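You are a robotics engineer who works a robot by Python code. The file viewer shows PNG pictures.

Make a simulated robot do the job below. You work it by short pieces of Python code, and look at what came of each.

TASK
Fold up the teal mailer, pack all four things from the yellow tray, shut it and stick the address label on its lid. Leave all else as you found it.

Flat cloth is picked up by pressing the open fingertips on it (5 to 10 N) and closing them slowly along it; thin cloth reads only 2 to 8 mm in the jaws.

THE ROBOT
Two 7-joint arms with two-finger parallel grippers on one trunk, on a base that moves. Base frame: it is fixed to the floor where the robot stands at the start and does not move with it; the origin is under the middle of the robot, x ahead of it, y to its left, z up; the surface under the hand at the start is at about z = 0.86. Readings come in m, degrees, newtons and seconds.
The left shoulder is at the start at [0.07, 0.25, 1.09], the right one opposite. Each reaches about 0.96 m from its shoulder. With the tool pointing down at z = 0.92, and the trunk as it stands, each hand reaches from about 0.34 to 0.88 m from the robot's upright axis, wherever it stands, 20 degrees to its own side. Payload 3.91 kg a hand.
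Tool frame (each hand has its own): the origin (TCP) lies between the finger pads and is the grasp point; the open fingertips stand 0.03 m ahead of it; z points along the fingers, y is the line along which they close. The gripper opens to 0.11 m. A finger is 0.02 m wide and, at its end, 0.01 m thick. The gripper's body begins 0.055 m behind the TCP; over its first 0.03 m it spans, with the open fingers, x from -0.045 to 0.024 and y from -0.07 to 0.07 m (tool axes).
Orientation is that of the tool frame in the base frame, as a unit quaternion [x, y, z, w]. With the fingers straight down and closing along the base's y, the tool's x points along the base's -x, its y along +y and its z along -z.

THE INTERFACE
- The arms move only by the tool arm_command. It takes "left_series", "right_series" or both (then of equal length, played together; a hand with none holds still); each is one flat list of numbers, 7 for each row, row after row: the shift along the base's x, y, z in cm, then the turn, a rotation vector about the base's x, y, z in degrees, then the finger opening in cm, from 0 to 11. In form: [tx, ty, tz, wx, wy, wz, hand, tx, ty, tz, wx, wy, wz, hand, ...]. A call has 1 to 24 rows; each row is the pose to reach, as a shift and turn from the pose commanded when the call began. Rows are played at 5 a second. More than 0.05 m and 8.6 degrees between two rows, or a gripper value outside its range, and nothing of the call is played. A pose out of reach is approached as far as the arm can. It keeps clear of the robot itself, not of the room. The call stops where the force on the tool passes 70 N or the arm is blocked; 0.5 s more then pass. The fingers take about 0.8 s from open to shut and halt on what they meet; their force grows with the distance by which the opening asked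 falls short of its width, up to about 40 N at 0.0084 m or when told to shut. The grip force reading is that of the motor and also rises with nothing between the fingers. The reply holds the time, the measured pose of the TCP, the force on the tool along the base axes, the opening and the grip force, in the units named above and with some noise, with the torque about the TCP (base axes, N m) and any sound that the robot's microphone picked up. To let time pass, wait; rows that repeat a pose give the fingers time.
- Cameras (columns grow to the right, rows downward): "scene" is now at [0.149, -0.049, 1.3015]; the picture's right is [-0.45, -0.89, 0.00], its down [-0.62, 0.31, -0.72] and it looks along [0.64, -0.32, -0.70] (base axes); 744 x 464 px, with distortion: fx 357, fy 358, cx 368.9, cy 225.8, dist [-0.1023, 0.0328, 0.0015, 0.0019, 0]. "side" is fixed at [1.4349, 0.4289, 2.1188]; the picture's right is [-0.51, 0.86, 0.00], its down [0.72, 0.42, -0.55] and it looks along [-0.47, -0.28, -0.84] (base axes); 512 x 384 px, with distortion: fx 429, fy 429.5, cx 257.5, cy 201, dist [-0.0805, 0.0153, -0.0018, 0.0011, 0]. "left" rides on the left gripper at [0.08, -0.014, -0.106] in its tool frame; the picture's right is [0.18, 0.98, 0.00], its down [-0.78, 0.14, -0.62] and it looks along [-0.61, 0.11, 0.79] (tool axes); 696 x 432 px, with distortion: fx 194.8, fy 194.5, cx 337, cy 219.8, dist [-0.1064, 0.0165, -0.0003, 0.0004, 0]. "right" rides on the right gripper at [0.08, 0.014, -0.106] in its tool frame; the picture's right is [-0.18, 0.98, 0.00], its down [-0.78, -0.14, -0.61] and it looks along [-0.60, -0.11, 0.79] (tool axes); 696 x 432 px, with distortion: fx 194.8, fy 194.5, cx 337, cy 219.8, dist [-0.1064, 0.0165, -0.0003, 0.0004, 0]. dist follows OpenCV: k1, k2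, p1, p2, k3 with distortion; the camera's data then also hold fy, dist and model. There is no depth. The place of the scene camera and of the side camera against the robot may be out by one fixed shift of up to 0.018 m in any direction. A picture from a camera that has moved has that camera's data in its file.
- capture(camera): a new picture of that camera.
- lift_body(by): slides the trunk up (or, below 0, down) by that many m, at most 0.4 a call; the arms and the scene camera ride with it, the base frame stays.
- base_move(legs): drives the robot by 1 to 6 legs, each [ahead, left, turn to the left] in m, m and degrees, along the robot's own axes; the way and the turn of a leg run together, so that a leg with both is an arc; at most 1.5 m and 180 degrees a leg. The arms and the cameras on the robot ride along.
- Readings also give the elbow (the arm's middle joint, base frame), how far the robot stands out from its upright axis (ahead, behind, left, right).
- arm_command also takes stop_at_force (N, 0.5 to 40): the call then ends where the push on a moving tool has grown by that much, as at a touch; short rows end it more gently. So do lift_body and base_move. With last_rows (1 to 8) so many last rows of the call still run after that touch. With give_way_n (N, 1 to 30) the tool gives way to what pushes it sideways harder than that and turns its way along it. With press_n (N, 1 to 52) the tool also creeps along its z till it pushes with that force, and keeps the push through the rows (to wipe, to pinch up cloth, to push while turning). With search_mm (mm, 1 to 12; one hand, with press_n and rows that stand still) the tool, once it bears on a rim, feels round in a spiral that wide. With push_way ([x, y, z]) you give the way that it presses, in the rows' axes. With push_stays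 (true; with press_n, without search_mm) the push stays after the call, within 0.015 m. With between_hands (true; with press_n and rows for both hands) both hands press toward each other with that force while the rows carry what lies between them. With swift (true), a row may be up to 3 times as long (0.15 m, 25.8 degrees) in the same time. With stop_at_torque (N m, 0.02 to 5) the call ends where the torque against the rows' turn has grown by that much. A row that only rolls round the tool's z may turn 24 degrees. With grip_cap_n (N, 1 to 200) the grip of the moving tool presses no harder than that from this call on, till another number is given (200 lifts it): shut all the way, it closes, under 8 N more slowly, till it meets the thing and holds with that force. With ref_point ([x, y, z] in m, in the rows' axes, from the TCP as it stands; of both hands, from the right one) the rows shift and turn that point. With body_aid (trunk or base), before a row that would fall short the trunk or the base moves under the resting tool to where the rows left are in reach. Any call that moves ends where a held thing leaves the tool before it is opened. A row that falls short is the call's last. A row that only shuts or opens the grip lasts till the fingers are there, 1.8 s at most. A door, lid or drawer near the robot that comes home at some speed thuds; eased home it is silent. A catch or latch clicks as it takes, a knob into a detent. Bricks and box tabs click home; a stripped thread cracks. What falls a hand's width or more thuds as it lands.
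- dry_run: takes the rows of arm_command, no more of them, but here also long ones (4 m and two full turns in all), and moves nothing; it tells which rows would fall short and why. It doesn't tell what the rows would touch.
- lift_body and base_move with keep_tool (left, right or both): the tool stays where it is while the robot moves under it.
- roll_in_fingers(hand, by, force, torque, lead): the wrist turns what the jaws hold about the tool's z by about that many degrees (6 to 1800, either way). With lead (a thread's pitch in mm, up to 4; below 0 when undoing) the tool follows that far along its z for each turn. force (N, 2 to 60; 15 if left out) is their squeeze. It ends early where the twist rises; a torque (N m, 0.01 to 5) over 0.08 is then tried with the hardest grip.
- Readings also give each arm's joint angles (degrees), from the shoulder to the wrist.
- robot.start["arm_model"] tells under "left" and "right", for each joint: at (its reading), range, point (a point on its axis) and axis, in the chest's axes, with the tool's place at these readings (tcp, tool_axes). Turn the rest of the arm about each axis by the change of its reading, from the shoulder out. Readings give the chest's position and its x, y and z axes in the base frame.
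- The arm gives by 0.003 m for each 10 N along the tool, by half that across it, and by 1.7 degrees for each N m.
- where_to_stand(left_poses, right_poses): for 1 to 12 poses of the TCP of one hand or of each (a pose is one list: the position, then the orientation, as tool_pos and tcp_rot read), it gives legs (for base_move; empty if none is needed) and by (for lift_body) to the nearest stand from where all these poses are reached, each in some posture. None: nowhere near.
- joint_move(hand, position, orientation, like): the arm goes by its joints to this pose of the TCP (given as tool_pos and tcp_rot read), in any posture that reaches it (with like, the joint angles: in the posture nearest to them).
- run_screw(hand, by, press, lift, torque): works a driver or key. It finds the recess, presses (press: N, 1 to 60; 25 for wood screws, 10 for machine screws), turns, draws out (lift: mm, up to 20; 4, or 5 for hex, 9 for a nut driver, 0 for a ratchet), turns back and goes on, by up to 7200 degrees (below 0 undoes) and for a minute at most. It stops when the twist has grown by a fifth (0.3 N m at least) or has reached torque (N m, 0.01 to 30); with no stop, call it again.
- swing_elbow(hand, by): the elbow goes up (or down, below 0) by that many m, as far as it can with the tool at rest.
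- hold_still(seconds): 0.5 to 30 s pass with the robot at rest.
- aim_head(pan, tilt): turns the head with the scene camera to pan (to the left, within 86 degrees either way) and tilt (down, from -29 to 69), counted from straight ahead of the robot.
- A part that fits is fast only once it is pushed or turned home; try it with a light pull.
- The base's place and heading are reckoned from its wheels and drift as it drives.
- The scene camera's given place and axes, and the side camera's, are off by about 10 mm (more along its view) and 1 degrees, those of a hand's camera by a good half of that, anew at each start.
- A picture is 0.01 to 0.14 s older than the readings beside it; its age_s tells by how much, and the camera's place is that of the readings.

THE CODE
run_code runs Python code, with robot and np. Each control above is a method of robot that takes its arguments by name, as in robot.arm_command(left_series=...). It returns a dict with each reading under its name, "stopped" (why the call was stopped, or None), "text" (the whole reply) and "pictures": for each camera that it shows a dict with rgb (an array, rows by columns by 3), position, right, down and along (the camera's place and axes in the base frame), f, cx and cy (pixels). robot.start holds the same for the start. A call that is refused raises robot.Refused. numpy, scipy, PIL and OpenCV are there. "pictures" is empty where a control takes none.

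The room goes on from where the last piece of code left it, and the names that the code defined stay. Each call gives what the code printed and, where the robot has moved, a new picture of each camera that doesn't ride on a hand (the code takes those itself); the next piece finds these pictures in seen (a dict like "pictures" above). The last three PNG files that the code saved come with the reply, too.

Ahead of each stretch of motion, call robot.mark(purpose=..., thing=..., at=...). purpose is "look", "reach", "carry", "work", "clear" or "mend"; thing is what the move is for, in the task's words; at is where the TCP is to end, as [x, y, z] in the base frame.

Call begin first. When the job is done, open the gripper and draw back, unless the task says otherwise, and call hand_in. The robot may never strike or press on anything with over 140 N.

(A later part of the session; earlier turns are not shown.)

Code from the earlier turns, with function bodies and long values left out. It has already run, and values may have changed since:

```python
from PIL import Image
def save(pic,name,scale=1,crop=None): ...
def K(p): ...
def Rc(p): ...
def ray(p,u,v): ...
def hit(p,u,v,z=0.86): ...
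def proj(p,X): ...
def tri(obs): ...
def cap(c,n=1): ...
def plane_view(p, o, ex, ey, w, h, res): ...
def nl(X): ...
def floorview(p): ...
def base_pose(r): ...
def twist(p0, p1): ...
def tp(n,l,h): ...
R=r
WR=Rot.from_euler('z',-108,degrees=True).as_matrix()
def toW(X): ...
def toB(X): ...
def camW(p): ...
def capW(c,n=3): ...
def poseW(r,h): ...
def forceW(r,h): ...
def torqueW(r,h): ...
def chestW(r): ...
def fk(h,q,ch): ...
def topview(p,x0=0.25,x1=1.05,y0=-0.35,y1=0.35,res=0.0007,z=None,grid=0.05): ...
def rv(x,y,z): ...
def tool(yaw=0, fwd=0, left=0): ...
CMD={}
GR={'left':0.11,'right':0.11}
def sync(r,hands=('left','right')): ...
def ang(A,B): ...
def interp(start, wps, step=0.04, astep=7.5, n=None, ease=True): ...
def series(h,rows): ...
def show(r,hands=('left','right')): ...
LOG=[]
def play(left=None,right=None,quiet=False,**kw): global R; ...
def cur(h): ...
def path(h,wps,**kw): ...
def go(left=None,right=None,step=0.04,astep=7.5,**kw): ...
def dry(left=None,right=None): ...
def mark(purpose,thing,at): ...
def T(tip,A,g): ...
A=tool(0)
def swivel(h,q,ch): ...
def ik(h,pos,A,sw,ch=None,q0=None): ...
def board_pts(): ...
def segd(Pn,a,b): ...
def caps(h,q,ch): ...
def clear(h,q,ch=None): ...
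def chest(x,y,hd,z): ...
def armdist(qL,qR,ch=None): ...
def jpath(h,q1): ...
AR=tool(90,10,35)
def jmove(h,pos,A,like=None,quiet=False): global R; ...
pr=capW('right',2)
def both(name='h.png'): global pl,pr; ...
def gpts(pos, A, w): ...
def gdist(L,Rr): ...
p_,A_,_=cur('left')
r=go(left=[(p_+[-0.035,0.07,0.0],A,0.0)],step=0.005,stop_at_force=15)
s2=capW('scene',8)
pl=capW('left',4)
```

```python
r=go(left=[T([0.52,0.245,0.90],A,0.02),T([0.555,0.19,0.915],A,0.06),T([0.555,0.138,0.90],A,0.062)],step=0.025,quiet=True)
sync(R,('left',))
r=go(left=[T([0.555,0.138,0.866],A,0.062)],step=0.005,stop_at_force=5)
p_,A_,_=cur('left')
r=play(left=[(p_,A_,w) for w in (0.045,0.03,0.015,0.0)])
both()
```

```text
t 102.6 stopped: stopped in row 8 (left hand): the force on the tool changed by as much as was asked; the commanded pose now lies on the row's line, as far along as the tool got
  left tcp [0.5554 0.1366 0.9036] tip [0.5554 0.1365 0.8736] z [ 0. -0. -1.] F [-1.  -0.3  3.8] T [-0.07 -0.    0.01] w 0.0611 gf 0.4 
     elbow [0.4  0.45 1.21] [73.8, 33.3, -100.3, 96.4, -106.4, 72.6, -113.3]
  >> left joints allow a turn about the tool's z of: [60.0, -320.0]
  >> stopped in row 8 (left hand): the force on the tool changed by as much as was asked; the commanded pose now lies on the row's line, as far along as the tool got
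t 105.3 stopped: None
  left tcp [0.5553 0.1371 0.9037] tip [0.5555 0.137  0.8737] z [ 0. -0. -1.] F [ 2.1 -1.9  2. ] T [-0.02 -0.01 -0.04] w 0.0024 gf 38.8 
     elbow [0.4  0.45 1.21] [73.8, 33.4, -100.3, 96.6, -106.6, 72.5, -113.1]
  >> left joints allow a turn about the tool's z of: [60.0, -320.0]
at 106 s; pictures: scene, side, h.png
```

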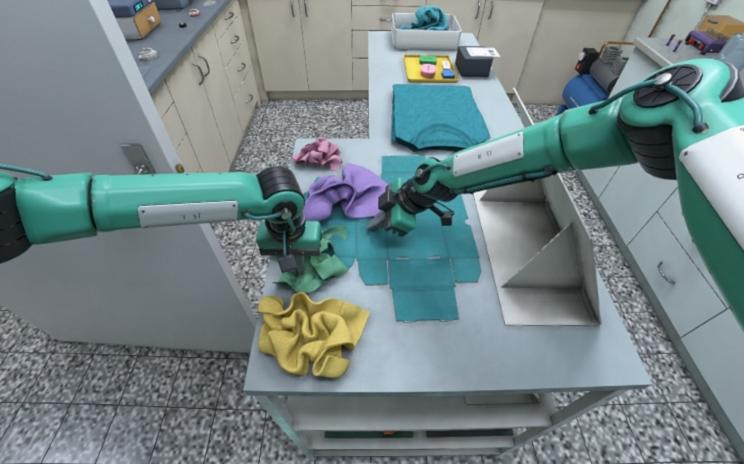

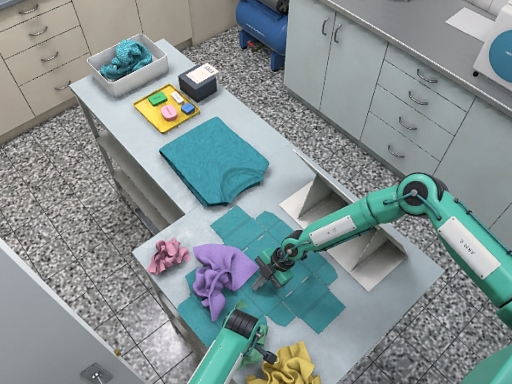

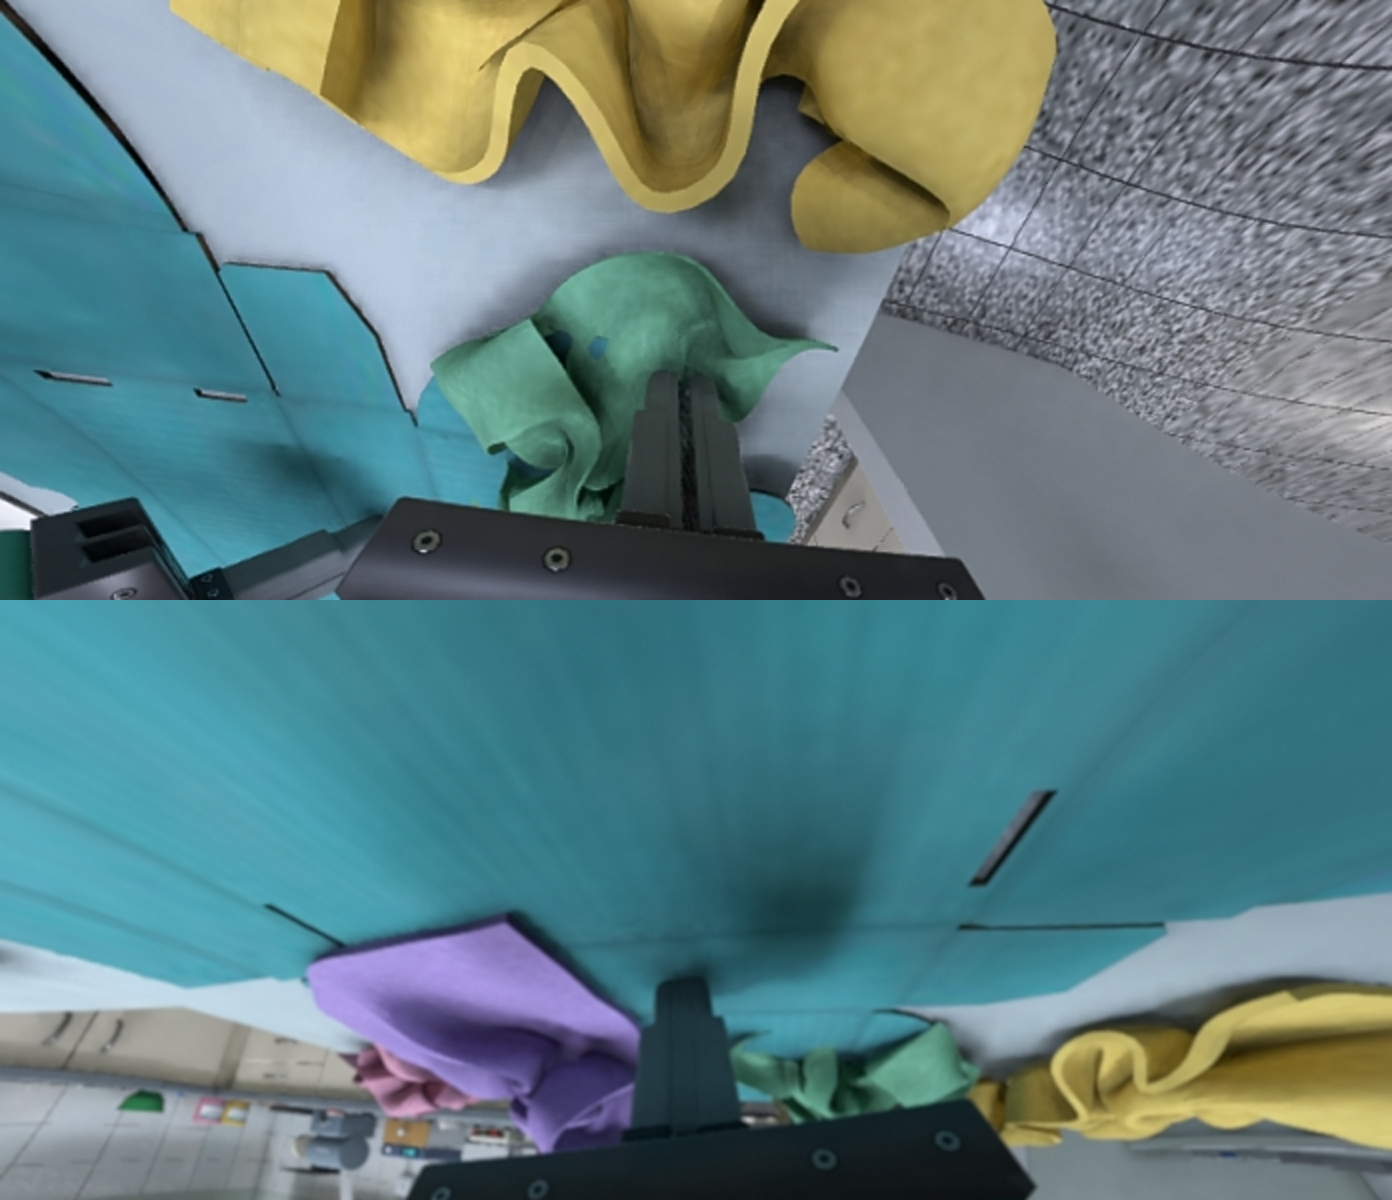

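```python
p_,A_,_=cur('left')
r=go(left=[(p_+[-0.025,0.05,0.002],A,0.0)],step=0.005,stop_at_force=16)
show(r,('right',))
both()
s2=capW('scene',3); save(s2,'s.png',4,crop=(200,130,470,400))
```

```text
t 108.2 stopped: stopped in row 11 (left hand): the force on the tool changed by as much as was asked; the commanded pose now lies on the row's line, as far along as the tool got
  left tcp [0.5404 0.1668 0.9034] tip [0.5406 0.1664 0.8734] z [ 0.01 -0.01 -1.  ] F [ 5.5 -8.  -2. ] T [-0.11 -0.01 -0.11] w 0.0029 gf 39.9 
     elbow [0.38 0.48 1.21] [73.5, 38.1, -100.6, 100.5, -107.4, 71.6, -114.2]
  >> left joints allow a turn about the tool's z of: [60.0, -320.0]
  >> stopped in row 11 (left hand): the force on the tool changed by as much as was asked; the commanded pose now lies on the row's line, as far along as the tool got
t 108.2 stopped: stopped in row 11 (left hand): the force on the tool changed by as much as was asked; the commanded pose now lies on the row's line, as far along as the tool got
  right tcp [ 0.6726 -0.026   0.8931] tip [ 0.6772 -0.0088  0.869 ] z [ 0.16  0.58 -0.8 ] F [-6.3  5.3 25.4] T [0.45 0.15 0.13] w 0.0 gf 25.0 
     elbow [ 0.46 -0.34  1.3 ] [90.3, 14.7, -135.9, 73.2, -24.9, 18.1, 98.6]
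  >> left joints allow a turn about the tool's z of: [60.0, -320.0]
  >> stopped in row 11 (left hand): the force on the tool changed by as much as was asked; the commanded pose now lies on the row's line, as far along as the tool got
at 108 s; pictures: scene, side, h.png, s.png
```

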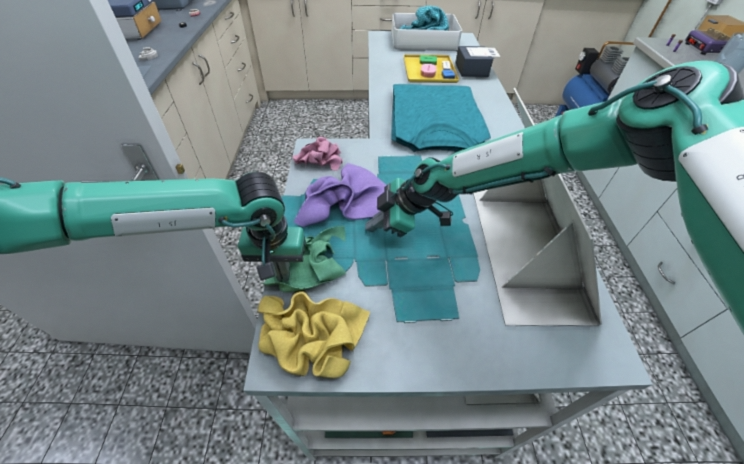

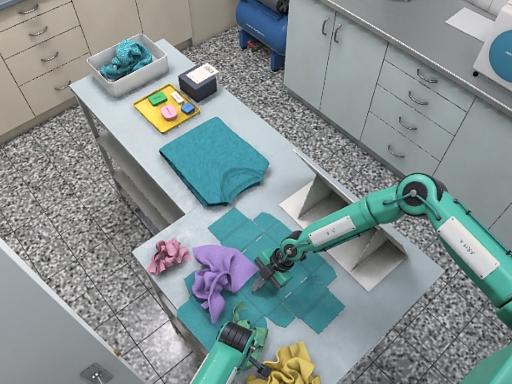

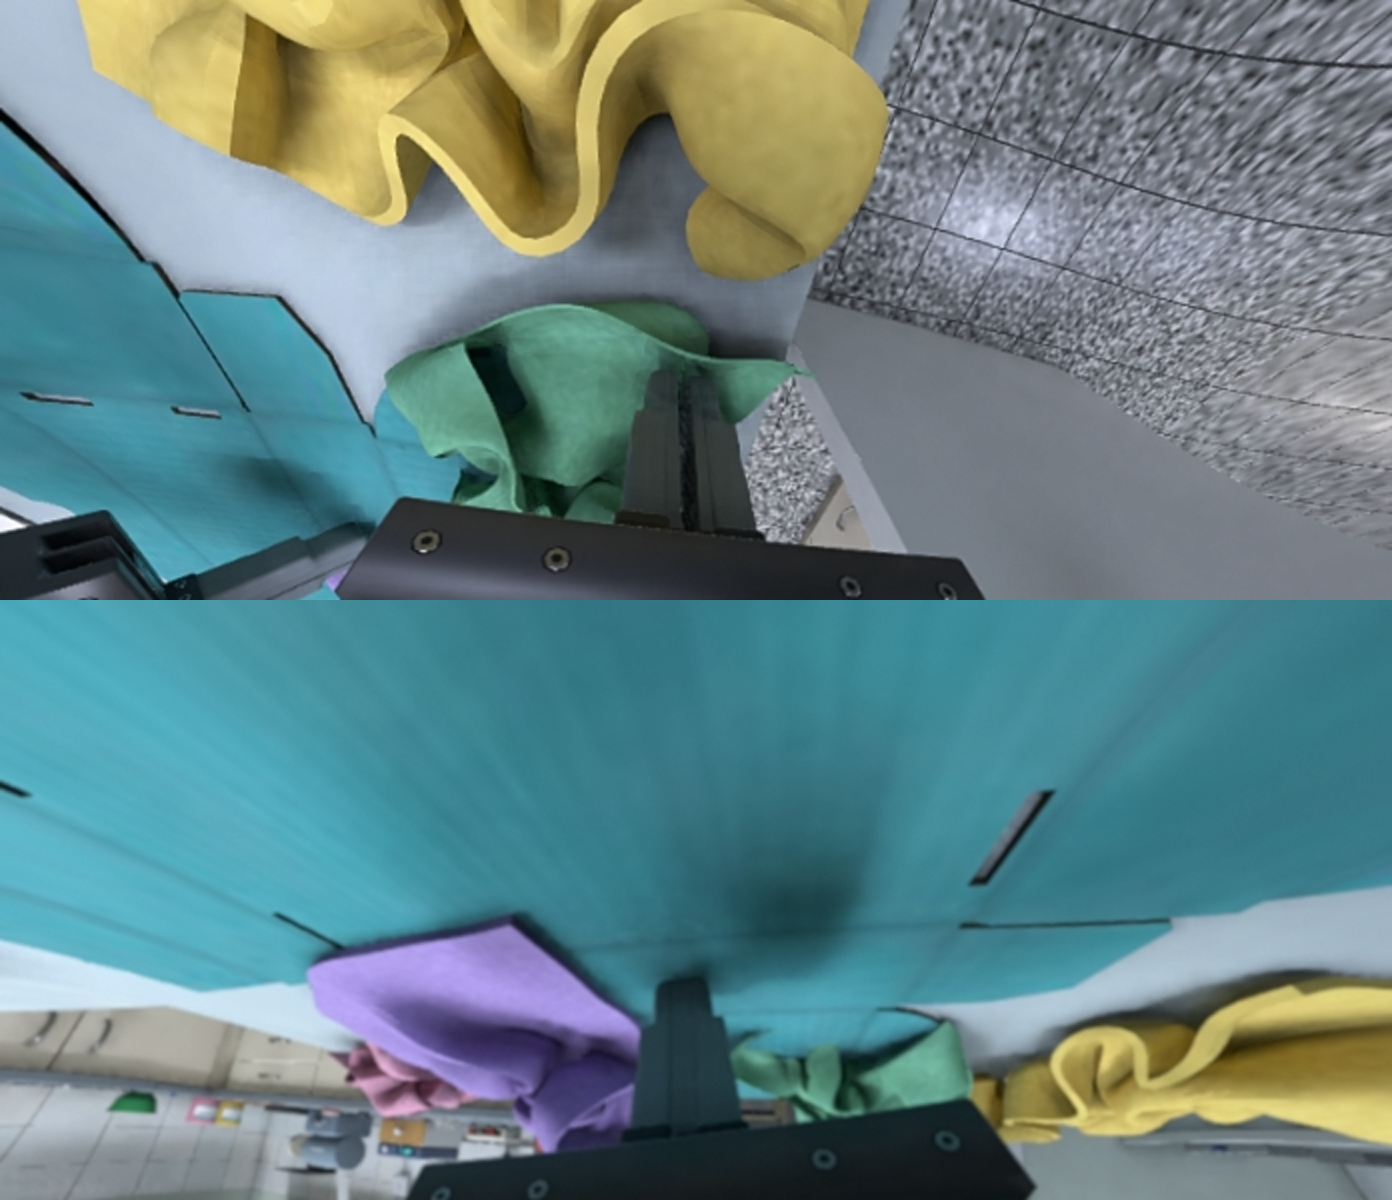

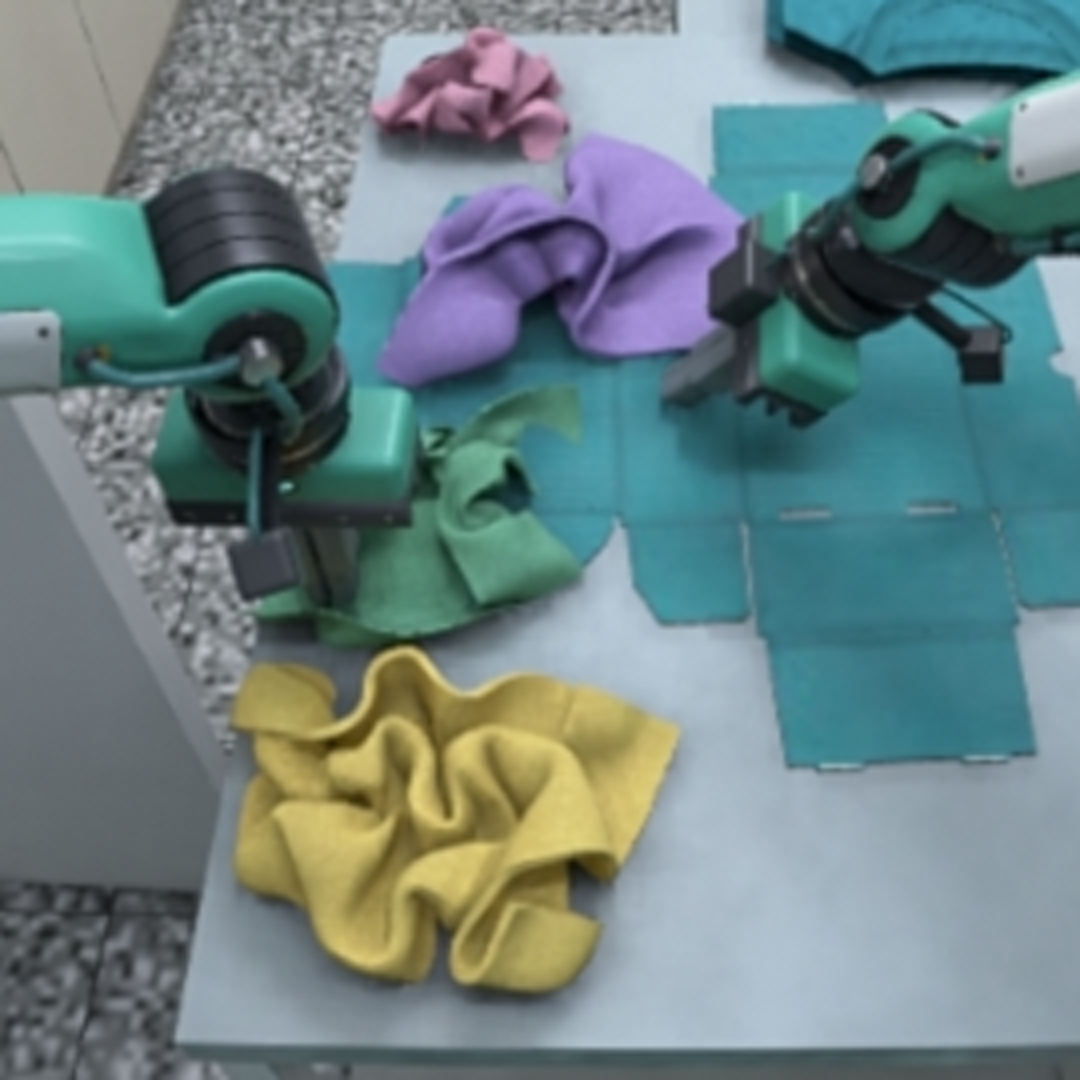

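```python
sync(R,('right',))
r=play(right=[cur('right')]*5,press_n=42,push_way=[0,0,-1],push_stays=True,quiet=True)
sync(r,('left',)); p_,A_,_=cur('left')
w=np.array([0.94,0.35,0])
rows=[(p_+w*s,A_,0.0) for s in (0,0,0,0.005,0.01,0.015,0.01,0.005,0,0.005,0.01,0.005,0,0)]
r=play(left=rows,press_n=30,push_way=[-0.35,0.94,0])
show(r,('right',))
both()
s2=capW('scene',3); save(s2,'s.png',4,crop=(200,130,470,400))
```

```text
t 112.7 stopped: None
  left tcp [0.5358 0.181  0.9052] tip [0.5364 0.1803 0.8752] z [ 0.02 -0.02 -1.  ] F [ 15.2 -22.   -4.4] T [-0.49 -0.27 -0.4 ] w 0.0031 gf 39.6 
     elbow [0.37 0.5  1.21] [73.2, 40.9, -100.5, 102.4, -108.4, 70.5, -115.1]
  >> left joints allow a turn about the tool's z of: [60.0, -320.0]
t 112.7 stopped: None
  right tcp [ 0.6733 -0.025   0.8924] tip [ 0.678  -0.0073  0.8686] z [ 0.16  0.59 -0.79] F [-10.5   8.4  41.7] T [0.69 0.25 0.21] w 0.0 gf 24.7 
     elbow [ 0.46 -0.34  1.29] [89.5, 15.0, -134.9, 72.9, -24.7, 18.1, 97.9]
  >> left joints allow a turn about the tool's z of: [60.0, -320.0]
at 113 s; pictures: scene, side, h.png, s.png
```

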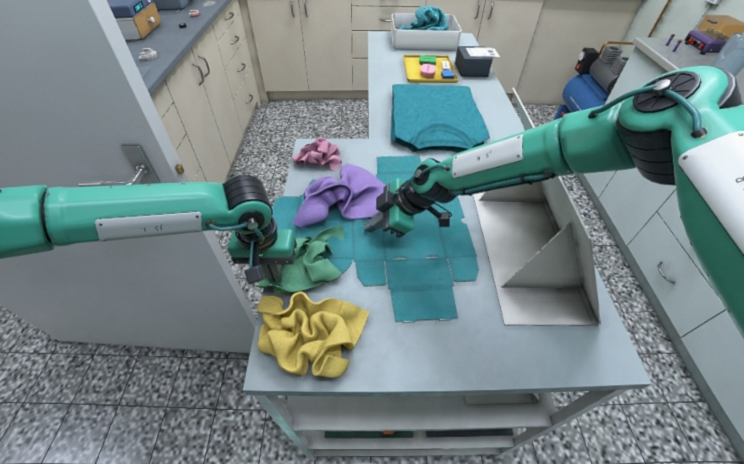

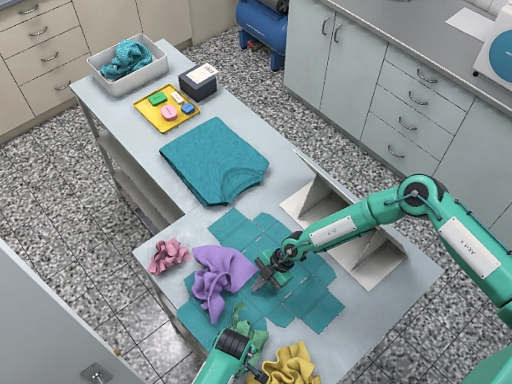

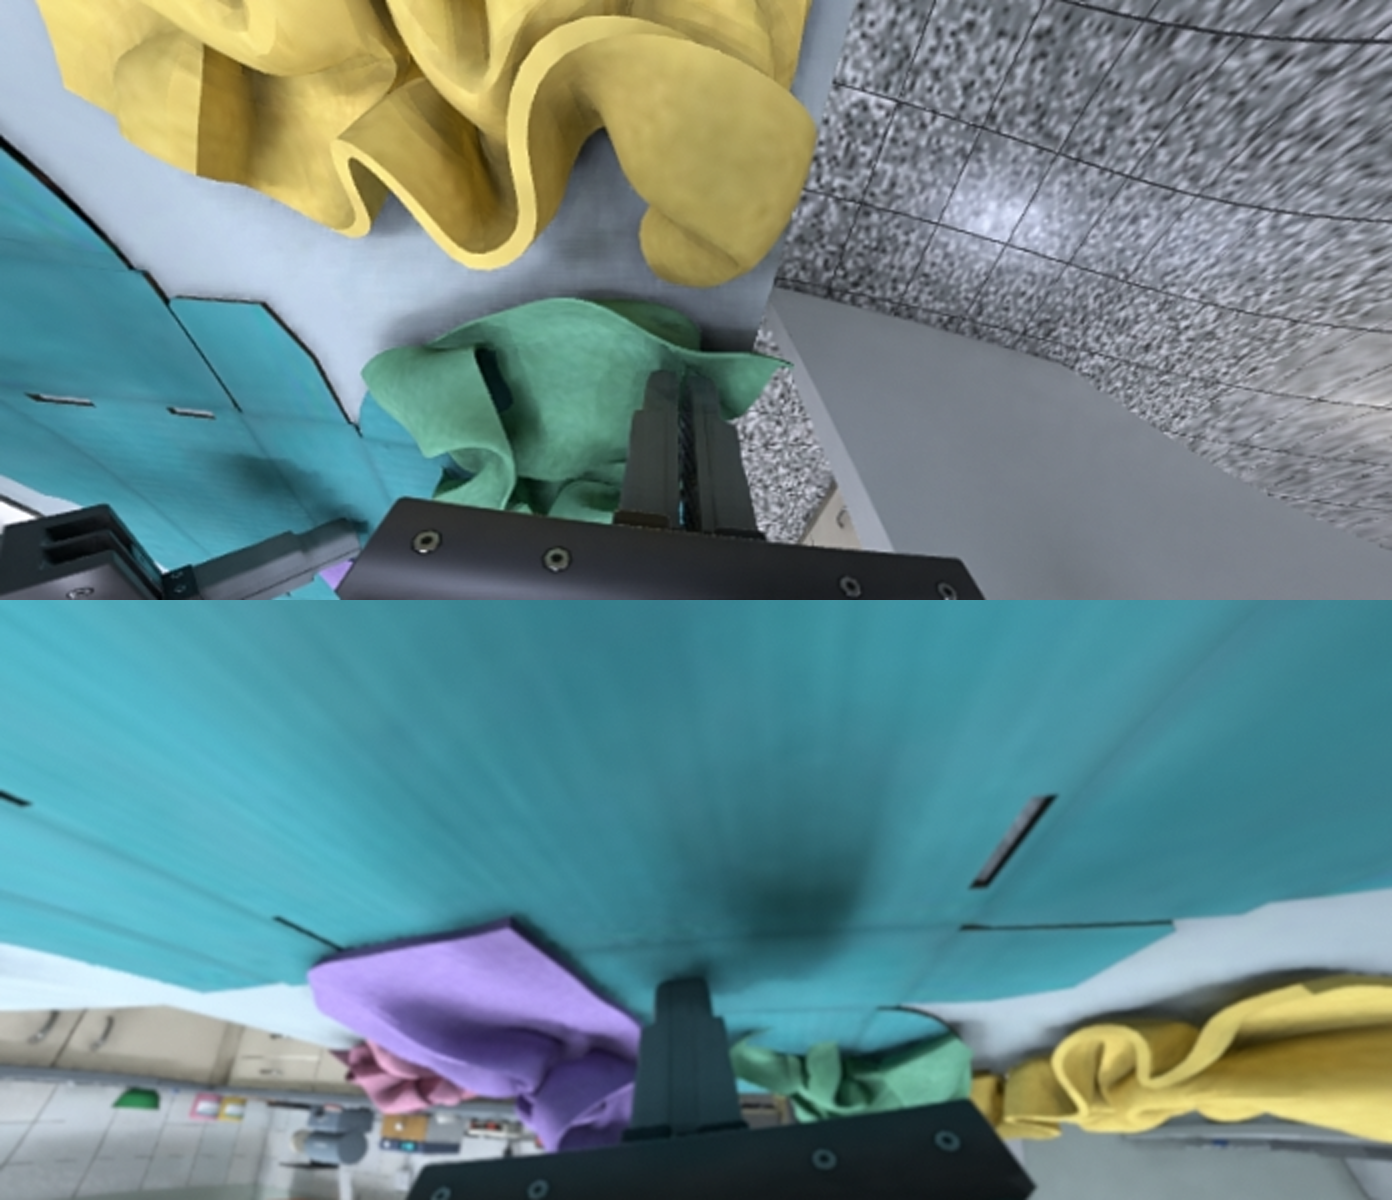

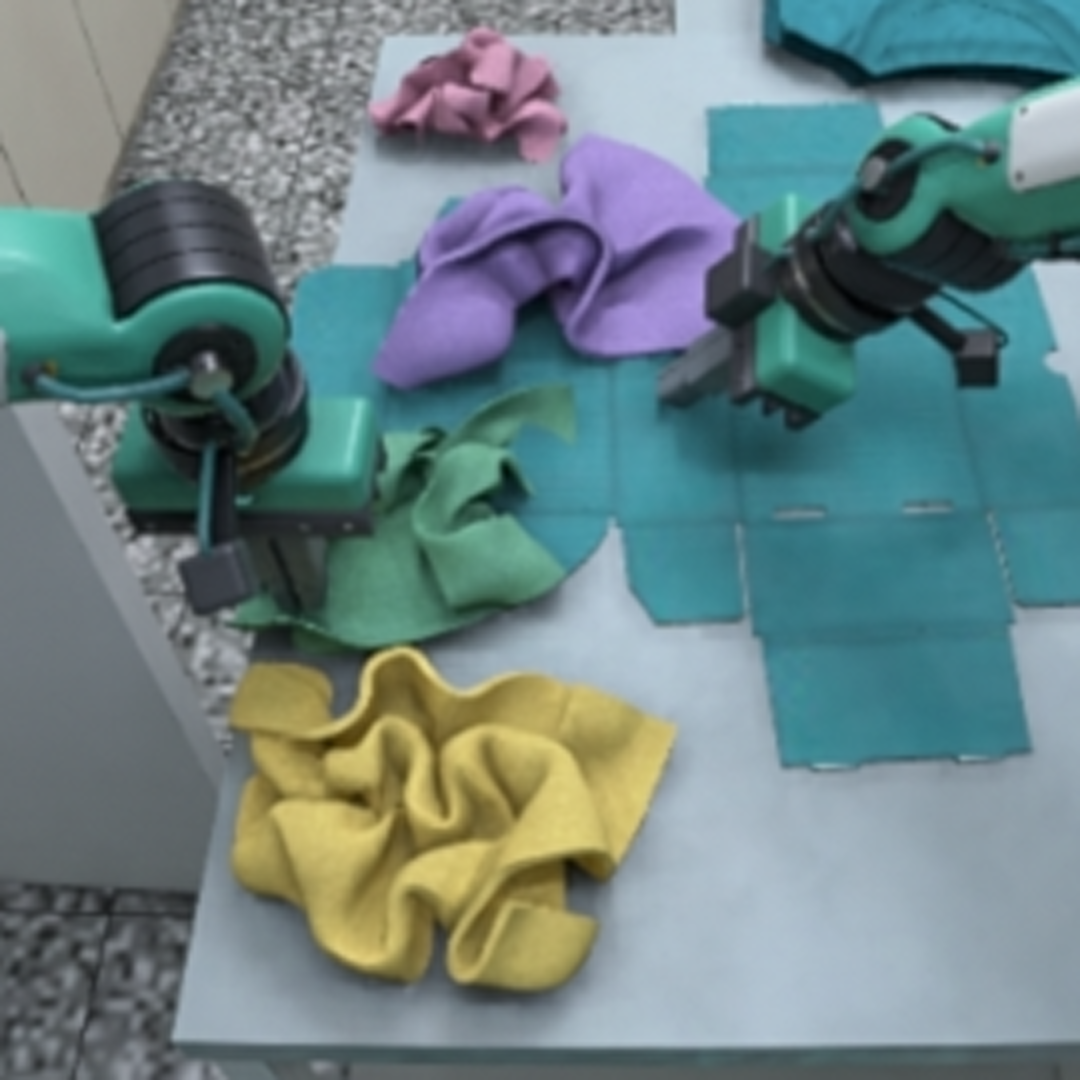

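```python
sync(R)
AP=tool(90,18,28)
for tipp in ([0.79,0.07,0.872],[0.77,0.04,0.95]):
    q,e=ik('right',T(tipp,AP,0)[0],AP,42); print(q.round(0),round(e,3),clear('right',q)[0],armdist(R['left_joint angles'],q))
r=go(left=[T([0.553,0.145,0.876],A,0.0)],step=0.012,quiet=True)
mark('reach','purple cloth on the mailer lid',[0.785,0.06,0.90])
r=go(right=[T([0.68,-0.012,0.91],AR,0.03),T([0.72,0.0,0.96],AP,0.09),T([0.765,0.035,0.95],AP,0.095)],step=0.03)
sync(r)
print(clear('right',R['right_joint angles']),swivel('right',R['right_joint angles'],chestW(R)))
both()
Image.fromarray(np.hstack([topview(x,x0=0.65,x1=0.97,y0=-0.1,y1=0.22,res=0.0005,z=0.885) for x in (pr,s2)])).save('a.png')
```

```text
[  83.   -5. -136.   39.  -31.   28.  107.] 0.0 [0.082 0.092 0.239 0.285 0.208] 0.116
[  95.    4. -134.   59.  -42.   25.  120.] 0.0 [0.127 0.111 0.198 0.263 0.206] 0.121
t 116.9 stopped: None
  right tcp [0.7577 0.0171 0.9563] tip [0.7668 0.0298 0.9307] z [ 0.3   0.43 -0.85] F [ 0.1 -0.3 -0.1] T [ 0.01  0.   -0.02] w 0.0956 gf 0.1 
     elbow [ 0.47 -0.26  1.34] [96.9, 3.0, -140.3, 62.2, -38.5, 21.5, 120.6]
  >> right joints allow a turn about the tool's z of: [60.0, -300.0]
(array([0.138, 0.116, 0.197, 0.261, 0.197]), np.float64(0.391)) 48.46087903666752
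at 117 s; pictures: scene, side, h.png, a.png
```

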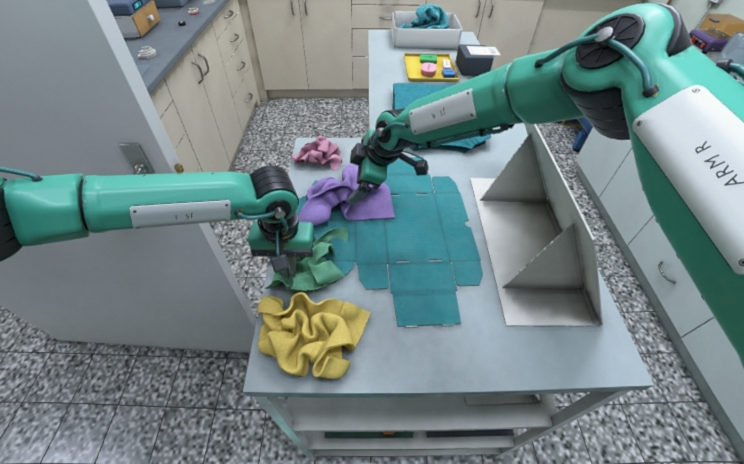

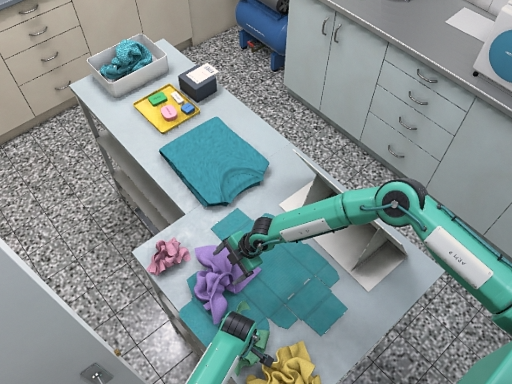

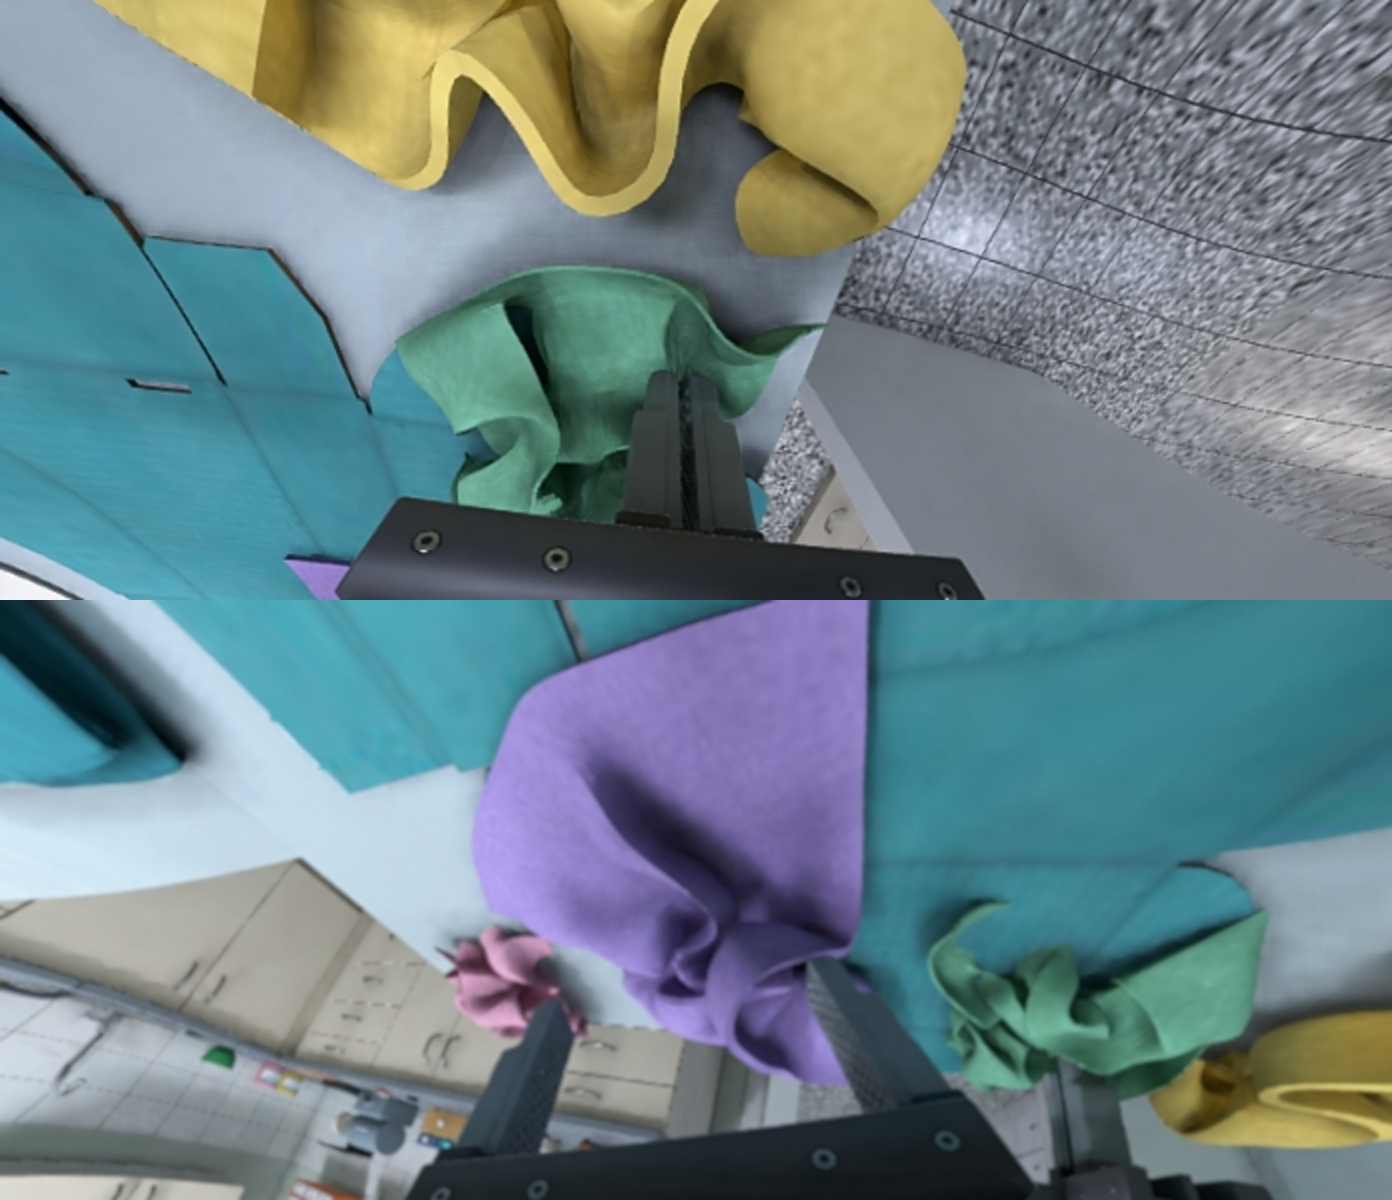

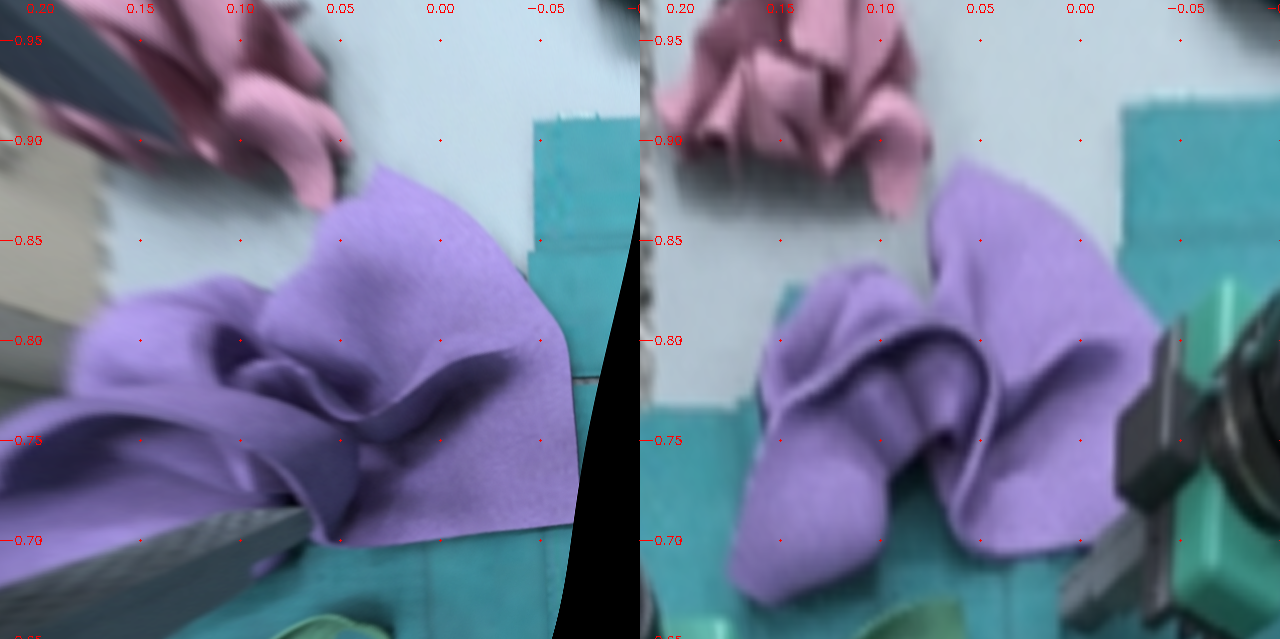

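```python
def sync(r,hands=('left','right')):
    for h in hands:
        p,A=poseW(r,h); F=forceW(r,h)
        if np.linalg.norm(F)>2.5: p=p-F*0.0004
        CMD[h]=(p,A)
def play(left=None,right=None,quiet=False,**kw):
    global R
    rows={h:x for h,x in (('left',left),('right',right)) if x}
    N=max(len(x) for x in rows.values())
    for h in rows: rows[h]=list(rows[h])+[rows[h][-1]]*(N-len(rows[h]))
    if 'push_way' in kw: kw['push_way']=[float(x) for x in np.array(kw['push_way'])@WR.T]
    nch=int(np.ceil(N/24)); per=int(np.ceil(N/nch))
    for i in range(0,N,per):
        a={h+'_series':series(h,rows[h][i:i+per]) for h in rows}
        r=robot.arm_command(**a,**kw); R=r; LOG.append(r)
        for h in rows:
            last=rows[h][min(i+per,N)-1]; GR[h]=last[2]
            pm,Am=poseW(r,h); F=np.linalg.norm(forceW(r,h))
            if r['stopped'] or 'press_n' in kw or 'give_way_n' in kw or np.linalg.norm(pm-last[0])>0.012+F*0.0005 or (F<1.3 and np.linalg.norm(pm-last[0])>0.0015): sync(r,(h,))
            else: CMD[h]=(np.array(last[0],float),last[1])
        if r['stopped']: break
    if not quiet: show(r,tuple(rows))
    return r
r=go(right=[T([0.775,0.06,0.905],AP,0.08),T([0.778,0.072,0.882],AP,0.075)],step=0.007,stop_at_force=5)
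p_,A_,_=cur('right')
r=play(right=[(p_,A_,w) for w in (0.055,0.035,0.015,0.0)],grip_cap_n=20)
mark('carry','purple cloth, off the mailer lid',[0.385,-0.26,0.92])
r=go(right=[(p_+[-0.005,-0.015,0.045],A_,0.0)],step=0.008,stop_at_force=5)
both()
s2=capW('scene',3); save(s2,'s.png',4,crop=(230,110,500,380))
```

```text
t 120.4 stopped: stopped in row 11 (right hand): the force on the tool changed by as much as was asked; the commanded pose now lies on the row's line, as far along as the tool got
  right tcp [0.7682 0.0564 0.9108] tip [0.777  0.0705 0.8858] z [ 0.3   0.47 -0.83] F [-0.4  0.3  1.7] T [0.03 0.05 0.  ] w 0.0751 gf 0.1 
     elbow [ 0.47 -0.24  1.26] [85.4, 0.4, -129.7, 49.3, -46.7, 25.9, 119.0]
  >> right joints allow a turn about the tool's z of: [70.0, -300.0]
  >> stopped in row 11 (right hand): the force on the tool changed by as much as was asked; the commanded pose now lies on the row's line, as far along as the tool got
t 128.0 stopped: None
  right tcp [0.7694 0.0567 0.9103] tip [0.7782 0.0707 0.8852] z [ 0.29  0.46 -0.84] F [-0.3 -1.1  2.2] T [-0.03 -0.08  0.03] w 0.0177 gf 17.7 
     elbow [ 0.47 -0.24  1.26] [85.5, 0.2, -130.0, 49.1, -46.9, 26.1, 119.2]
  >> right joints allow a turn about the tool's z of: [70.0, -300.0]
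t 131.0 stopped: None
  right tcp [0.764  0.0409 0.9561] tip [0.7727 0.0548 0.931 ] z [ 0.29  0.46 -0.84] F [ 0.1 -0.2  0.1] T [-0.01 -0.03 -0.01] w 0.0176 gf 16.3 
     elbow [ 0.47 -0.26  1.31] [92.1, 3.5, -131.7, 57.6, -47.0, 25.3, 122.9]
  >> right joints allow a turn about the tool's z of: [70.0, -300.0]
at 131 s; pictures: scene, side, h.png, s.png
```

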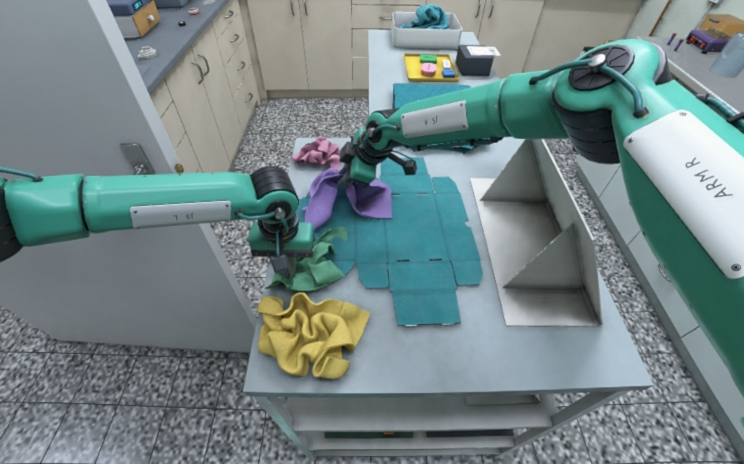

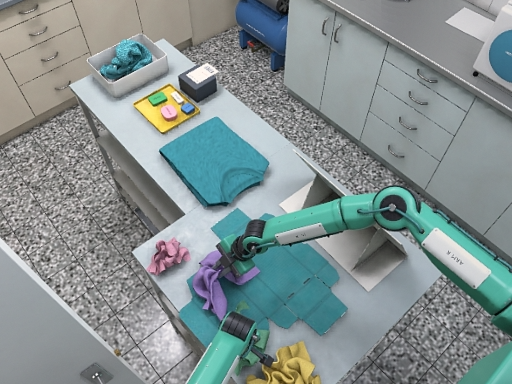

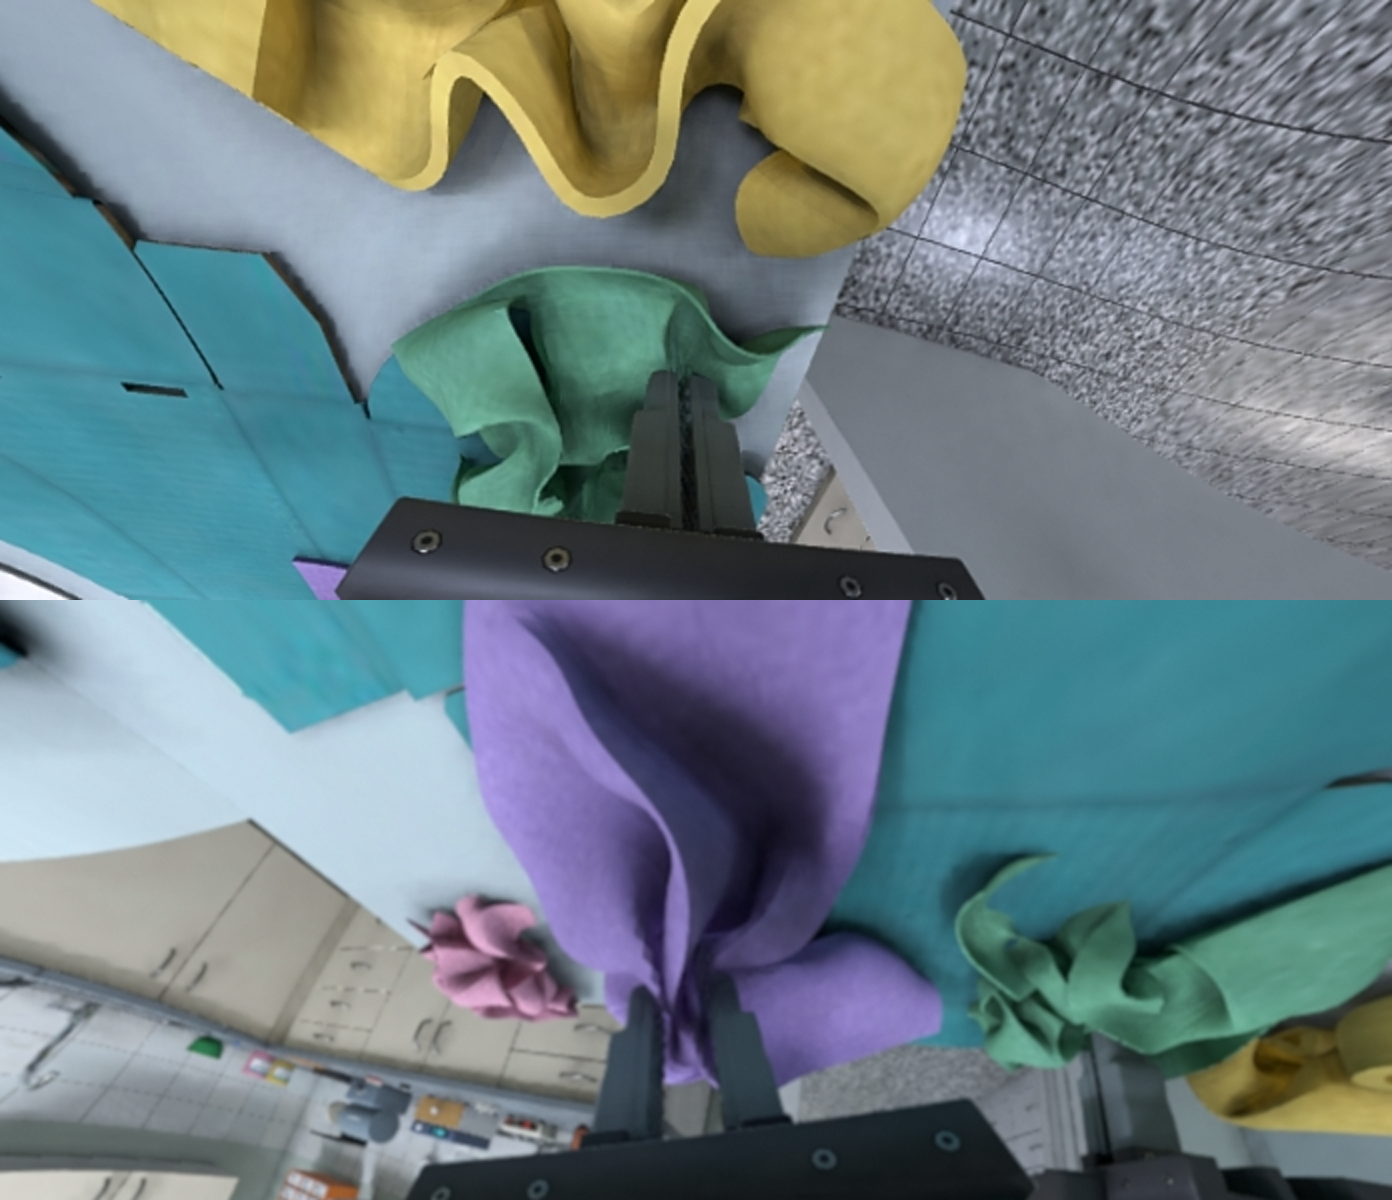

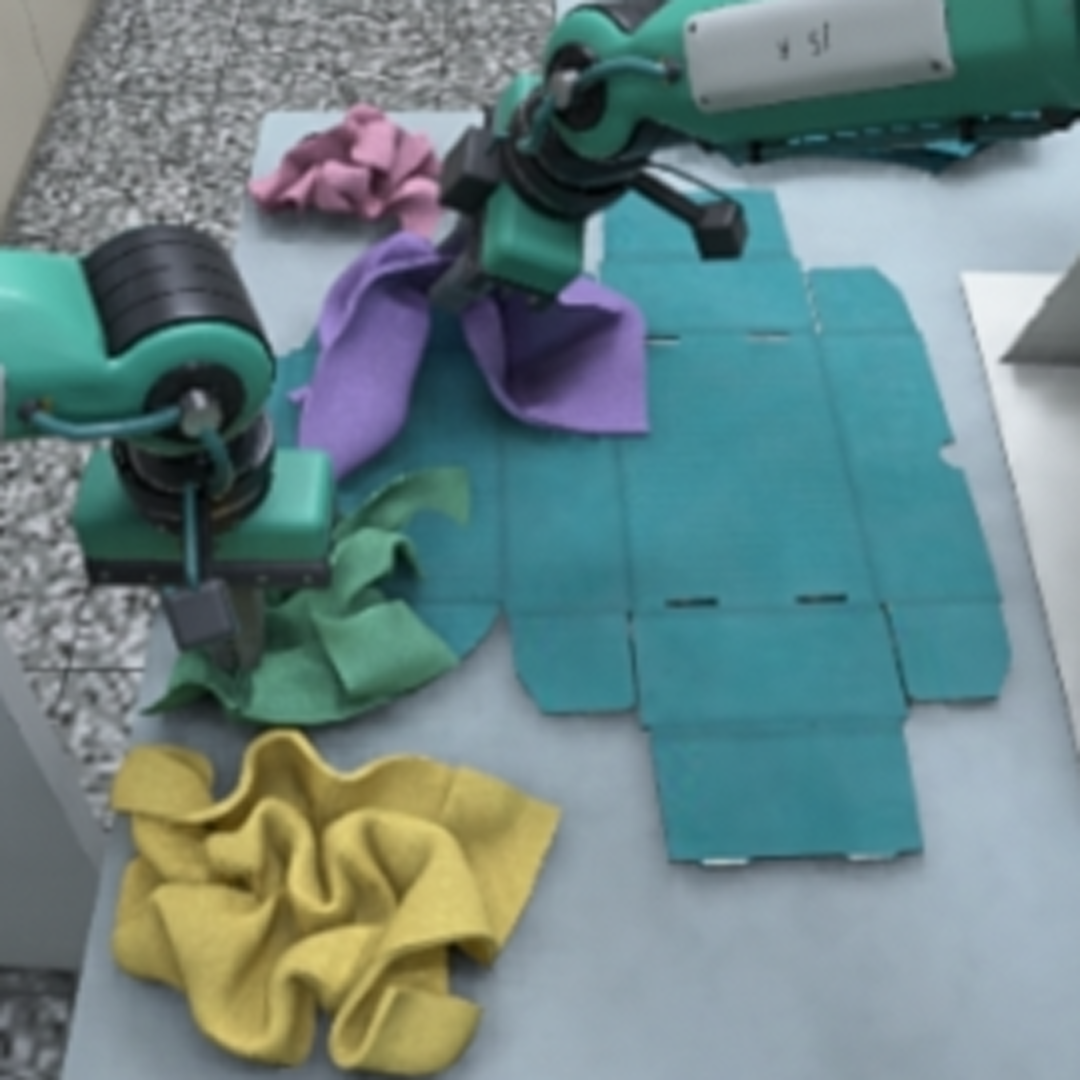

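```python
r=go(right=[T([0.745,0.025,1.04],AP,0.0)],step=0.012,stop_at_force=4)
print(clear('right',R['right_joint angles']),swivel('right',R['right_joint angles'],chestW(R)))
both()
s2=capW('scene',3); save(s2,'s.png',4,crop=(230,90,500,360))
```

```text
t 136.1 stopped: None
  right tcp [0.7356 0.0107 1.0653] tip [0.7445 0.0245 1.0402] z [ 0.3   0.46 -0.84] F [ 0.8 -0.6  0.2] T [-0.03  0.    0.05] w 0.0176 gf 17.0 
     elbow [ 0.45 -0.3   1.41] [107.7, 9.7, -134.7, 74.8, -46.6, 25.2, 129.6]
  >> right joints allow a turn about the tool's z of: [60.0, -310.0]
(array([0.195, 0.162, 0.203, 0.243, 0.172]), np.float64(0.401)) 44.10107031479711
at 138 s; pictures: scene, side, h.png, s.png
```

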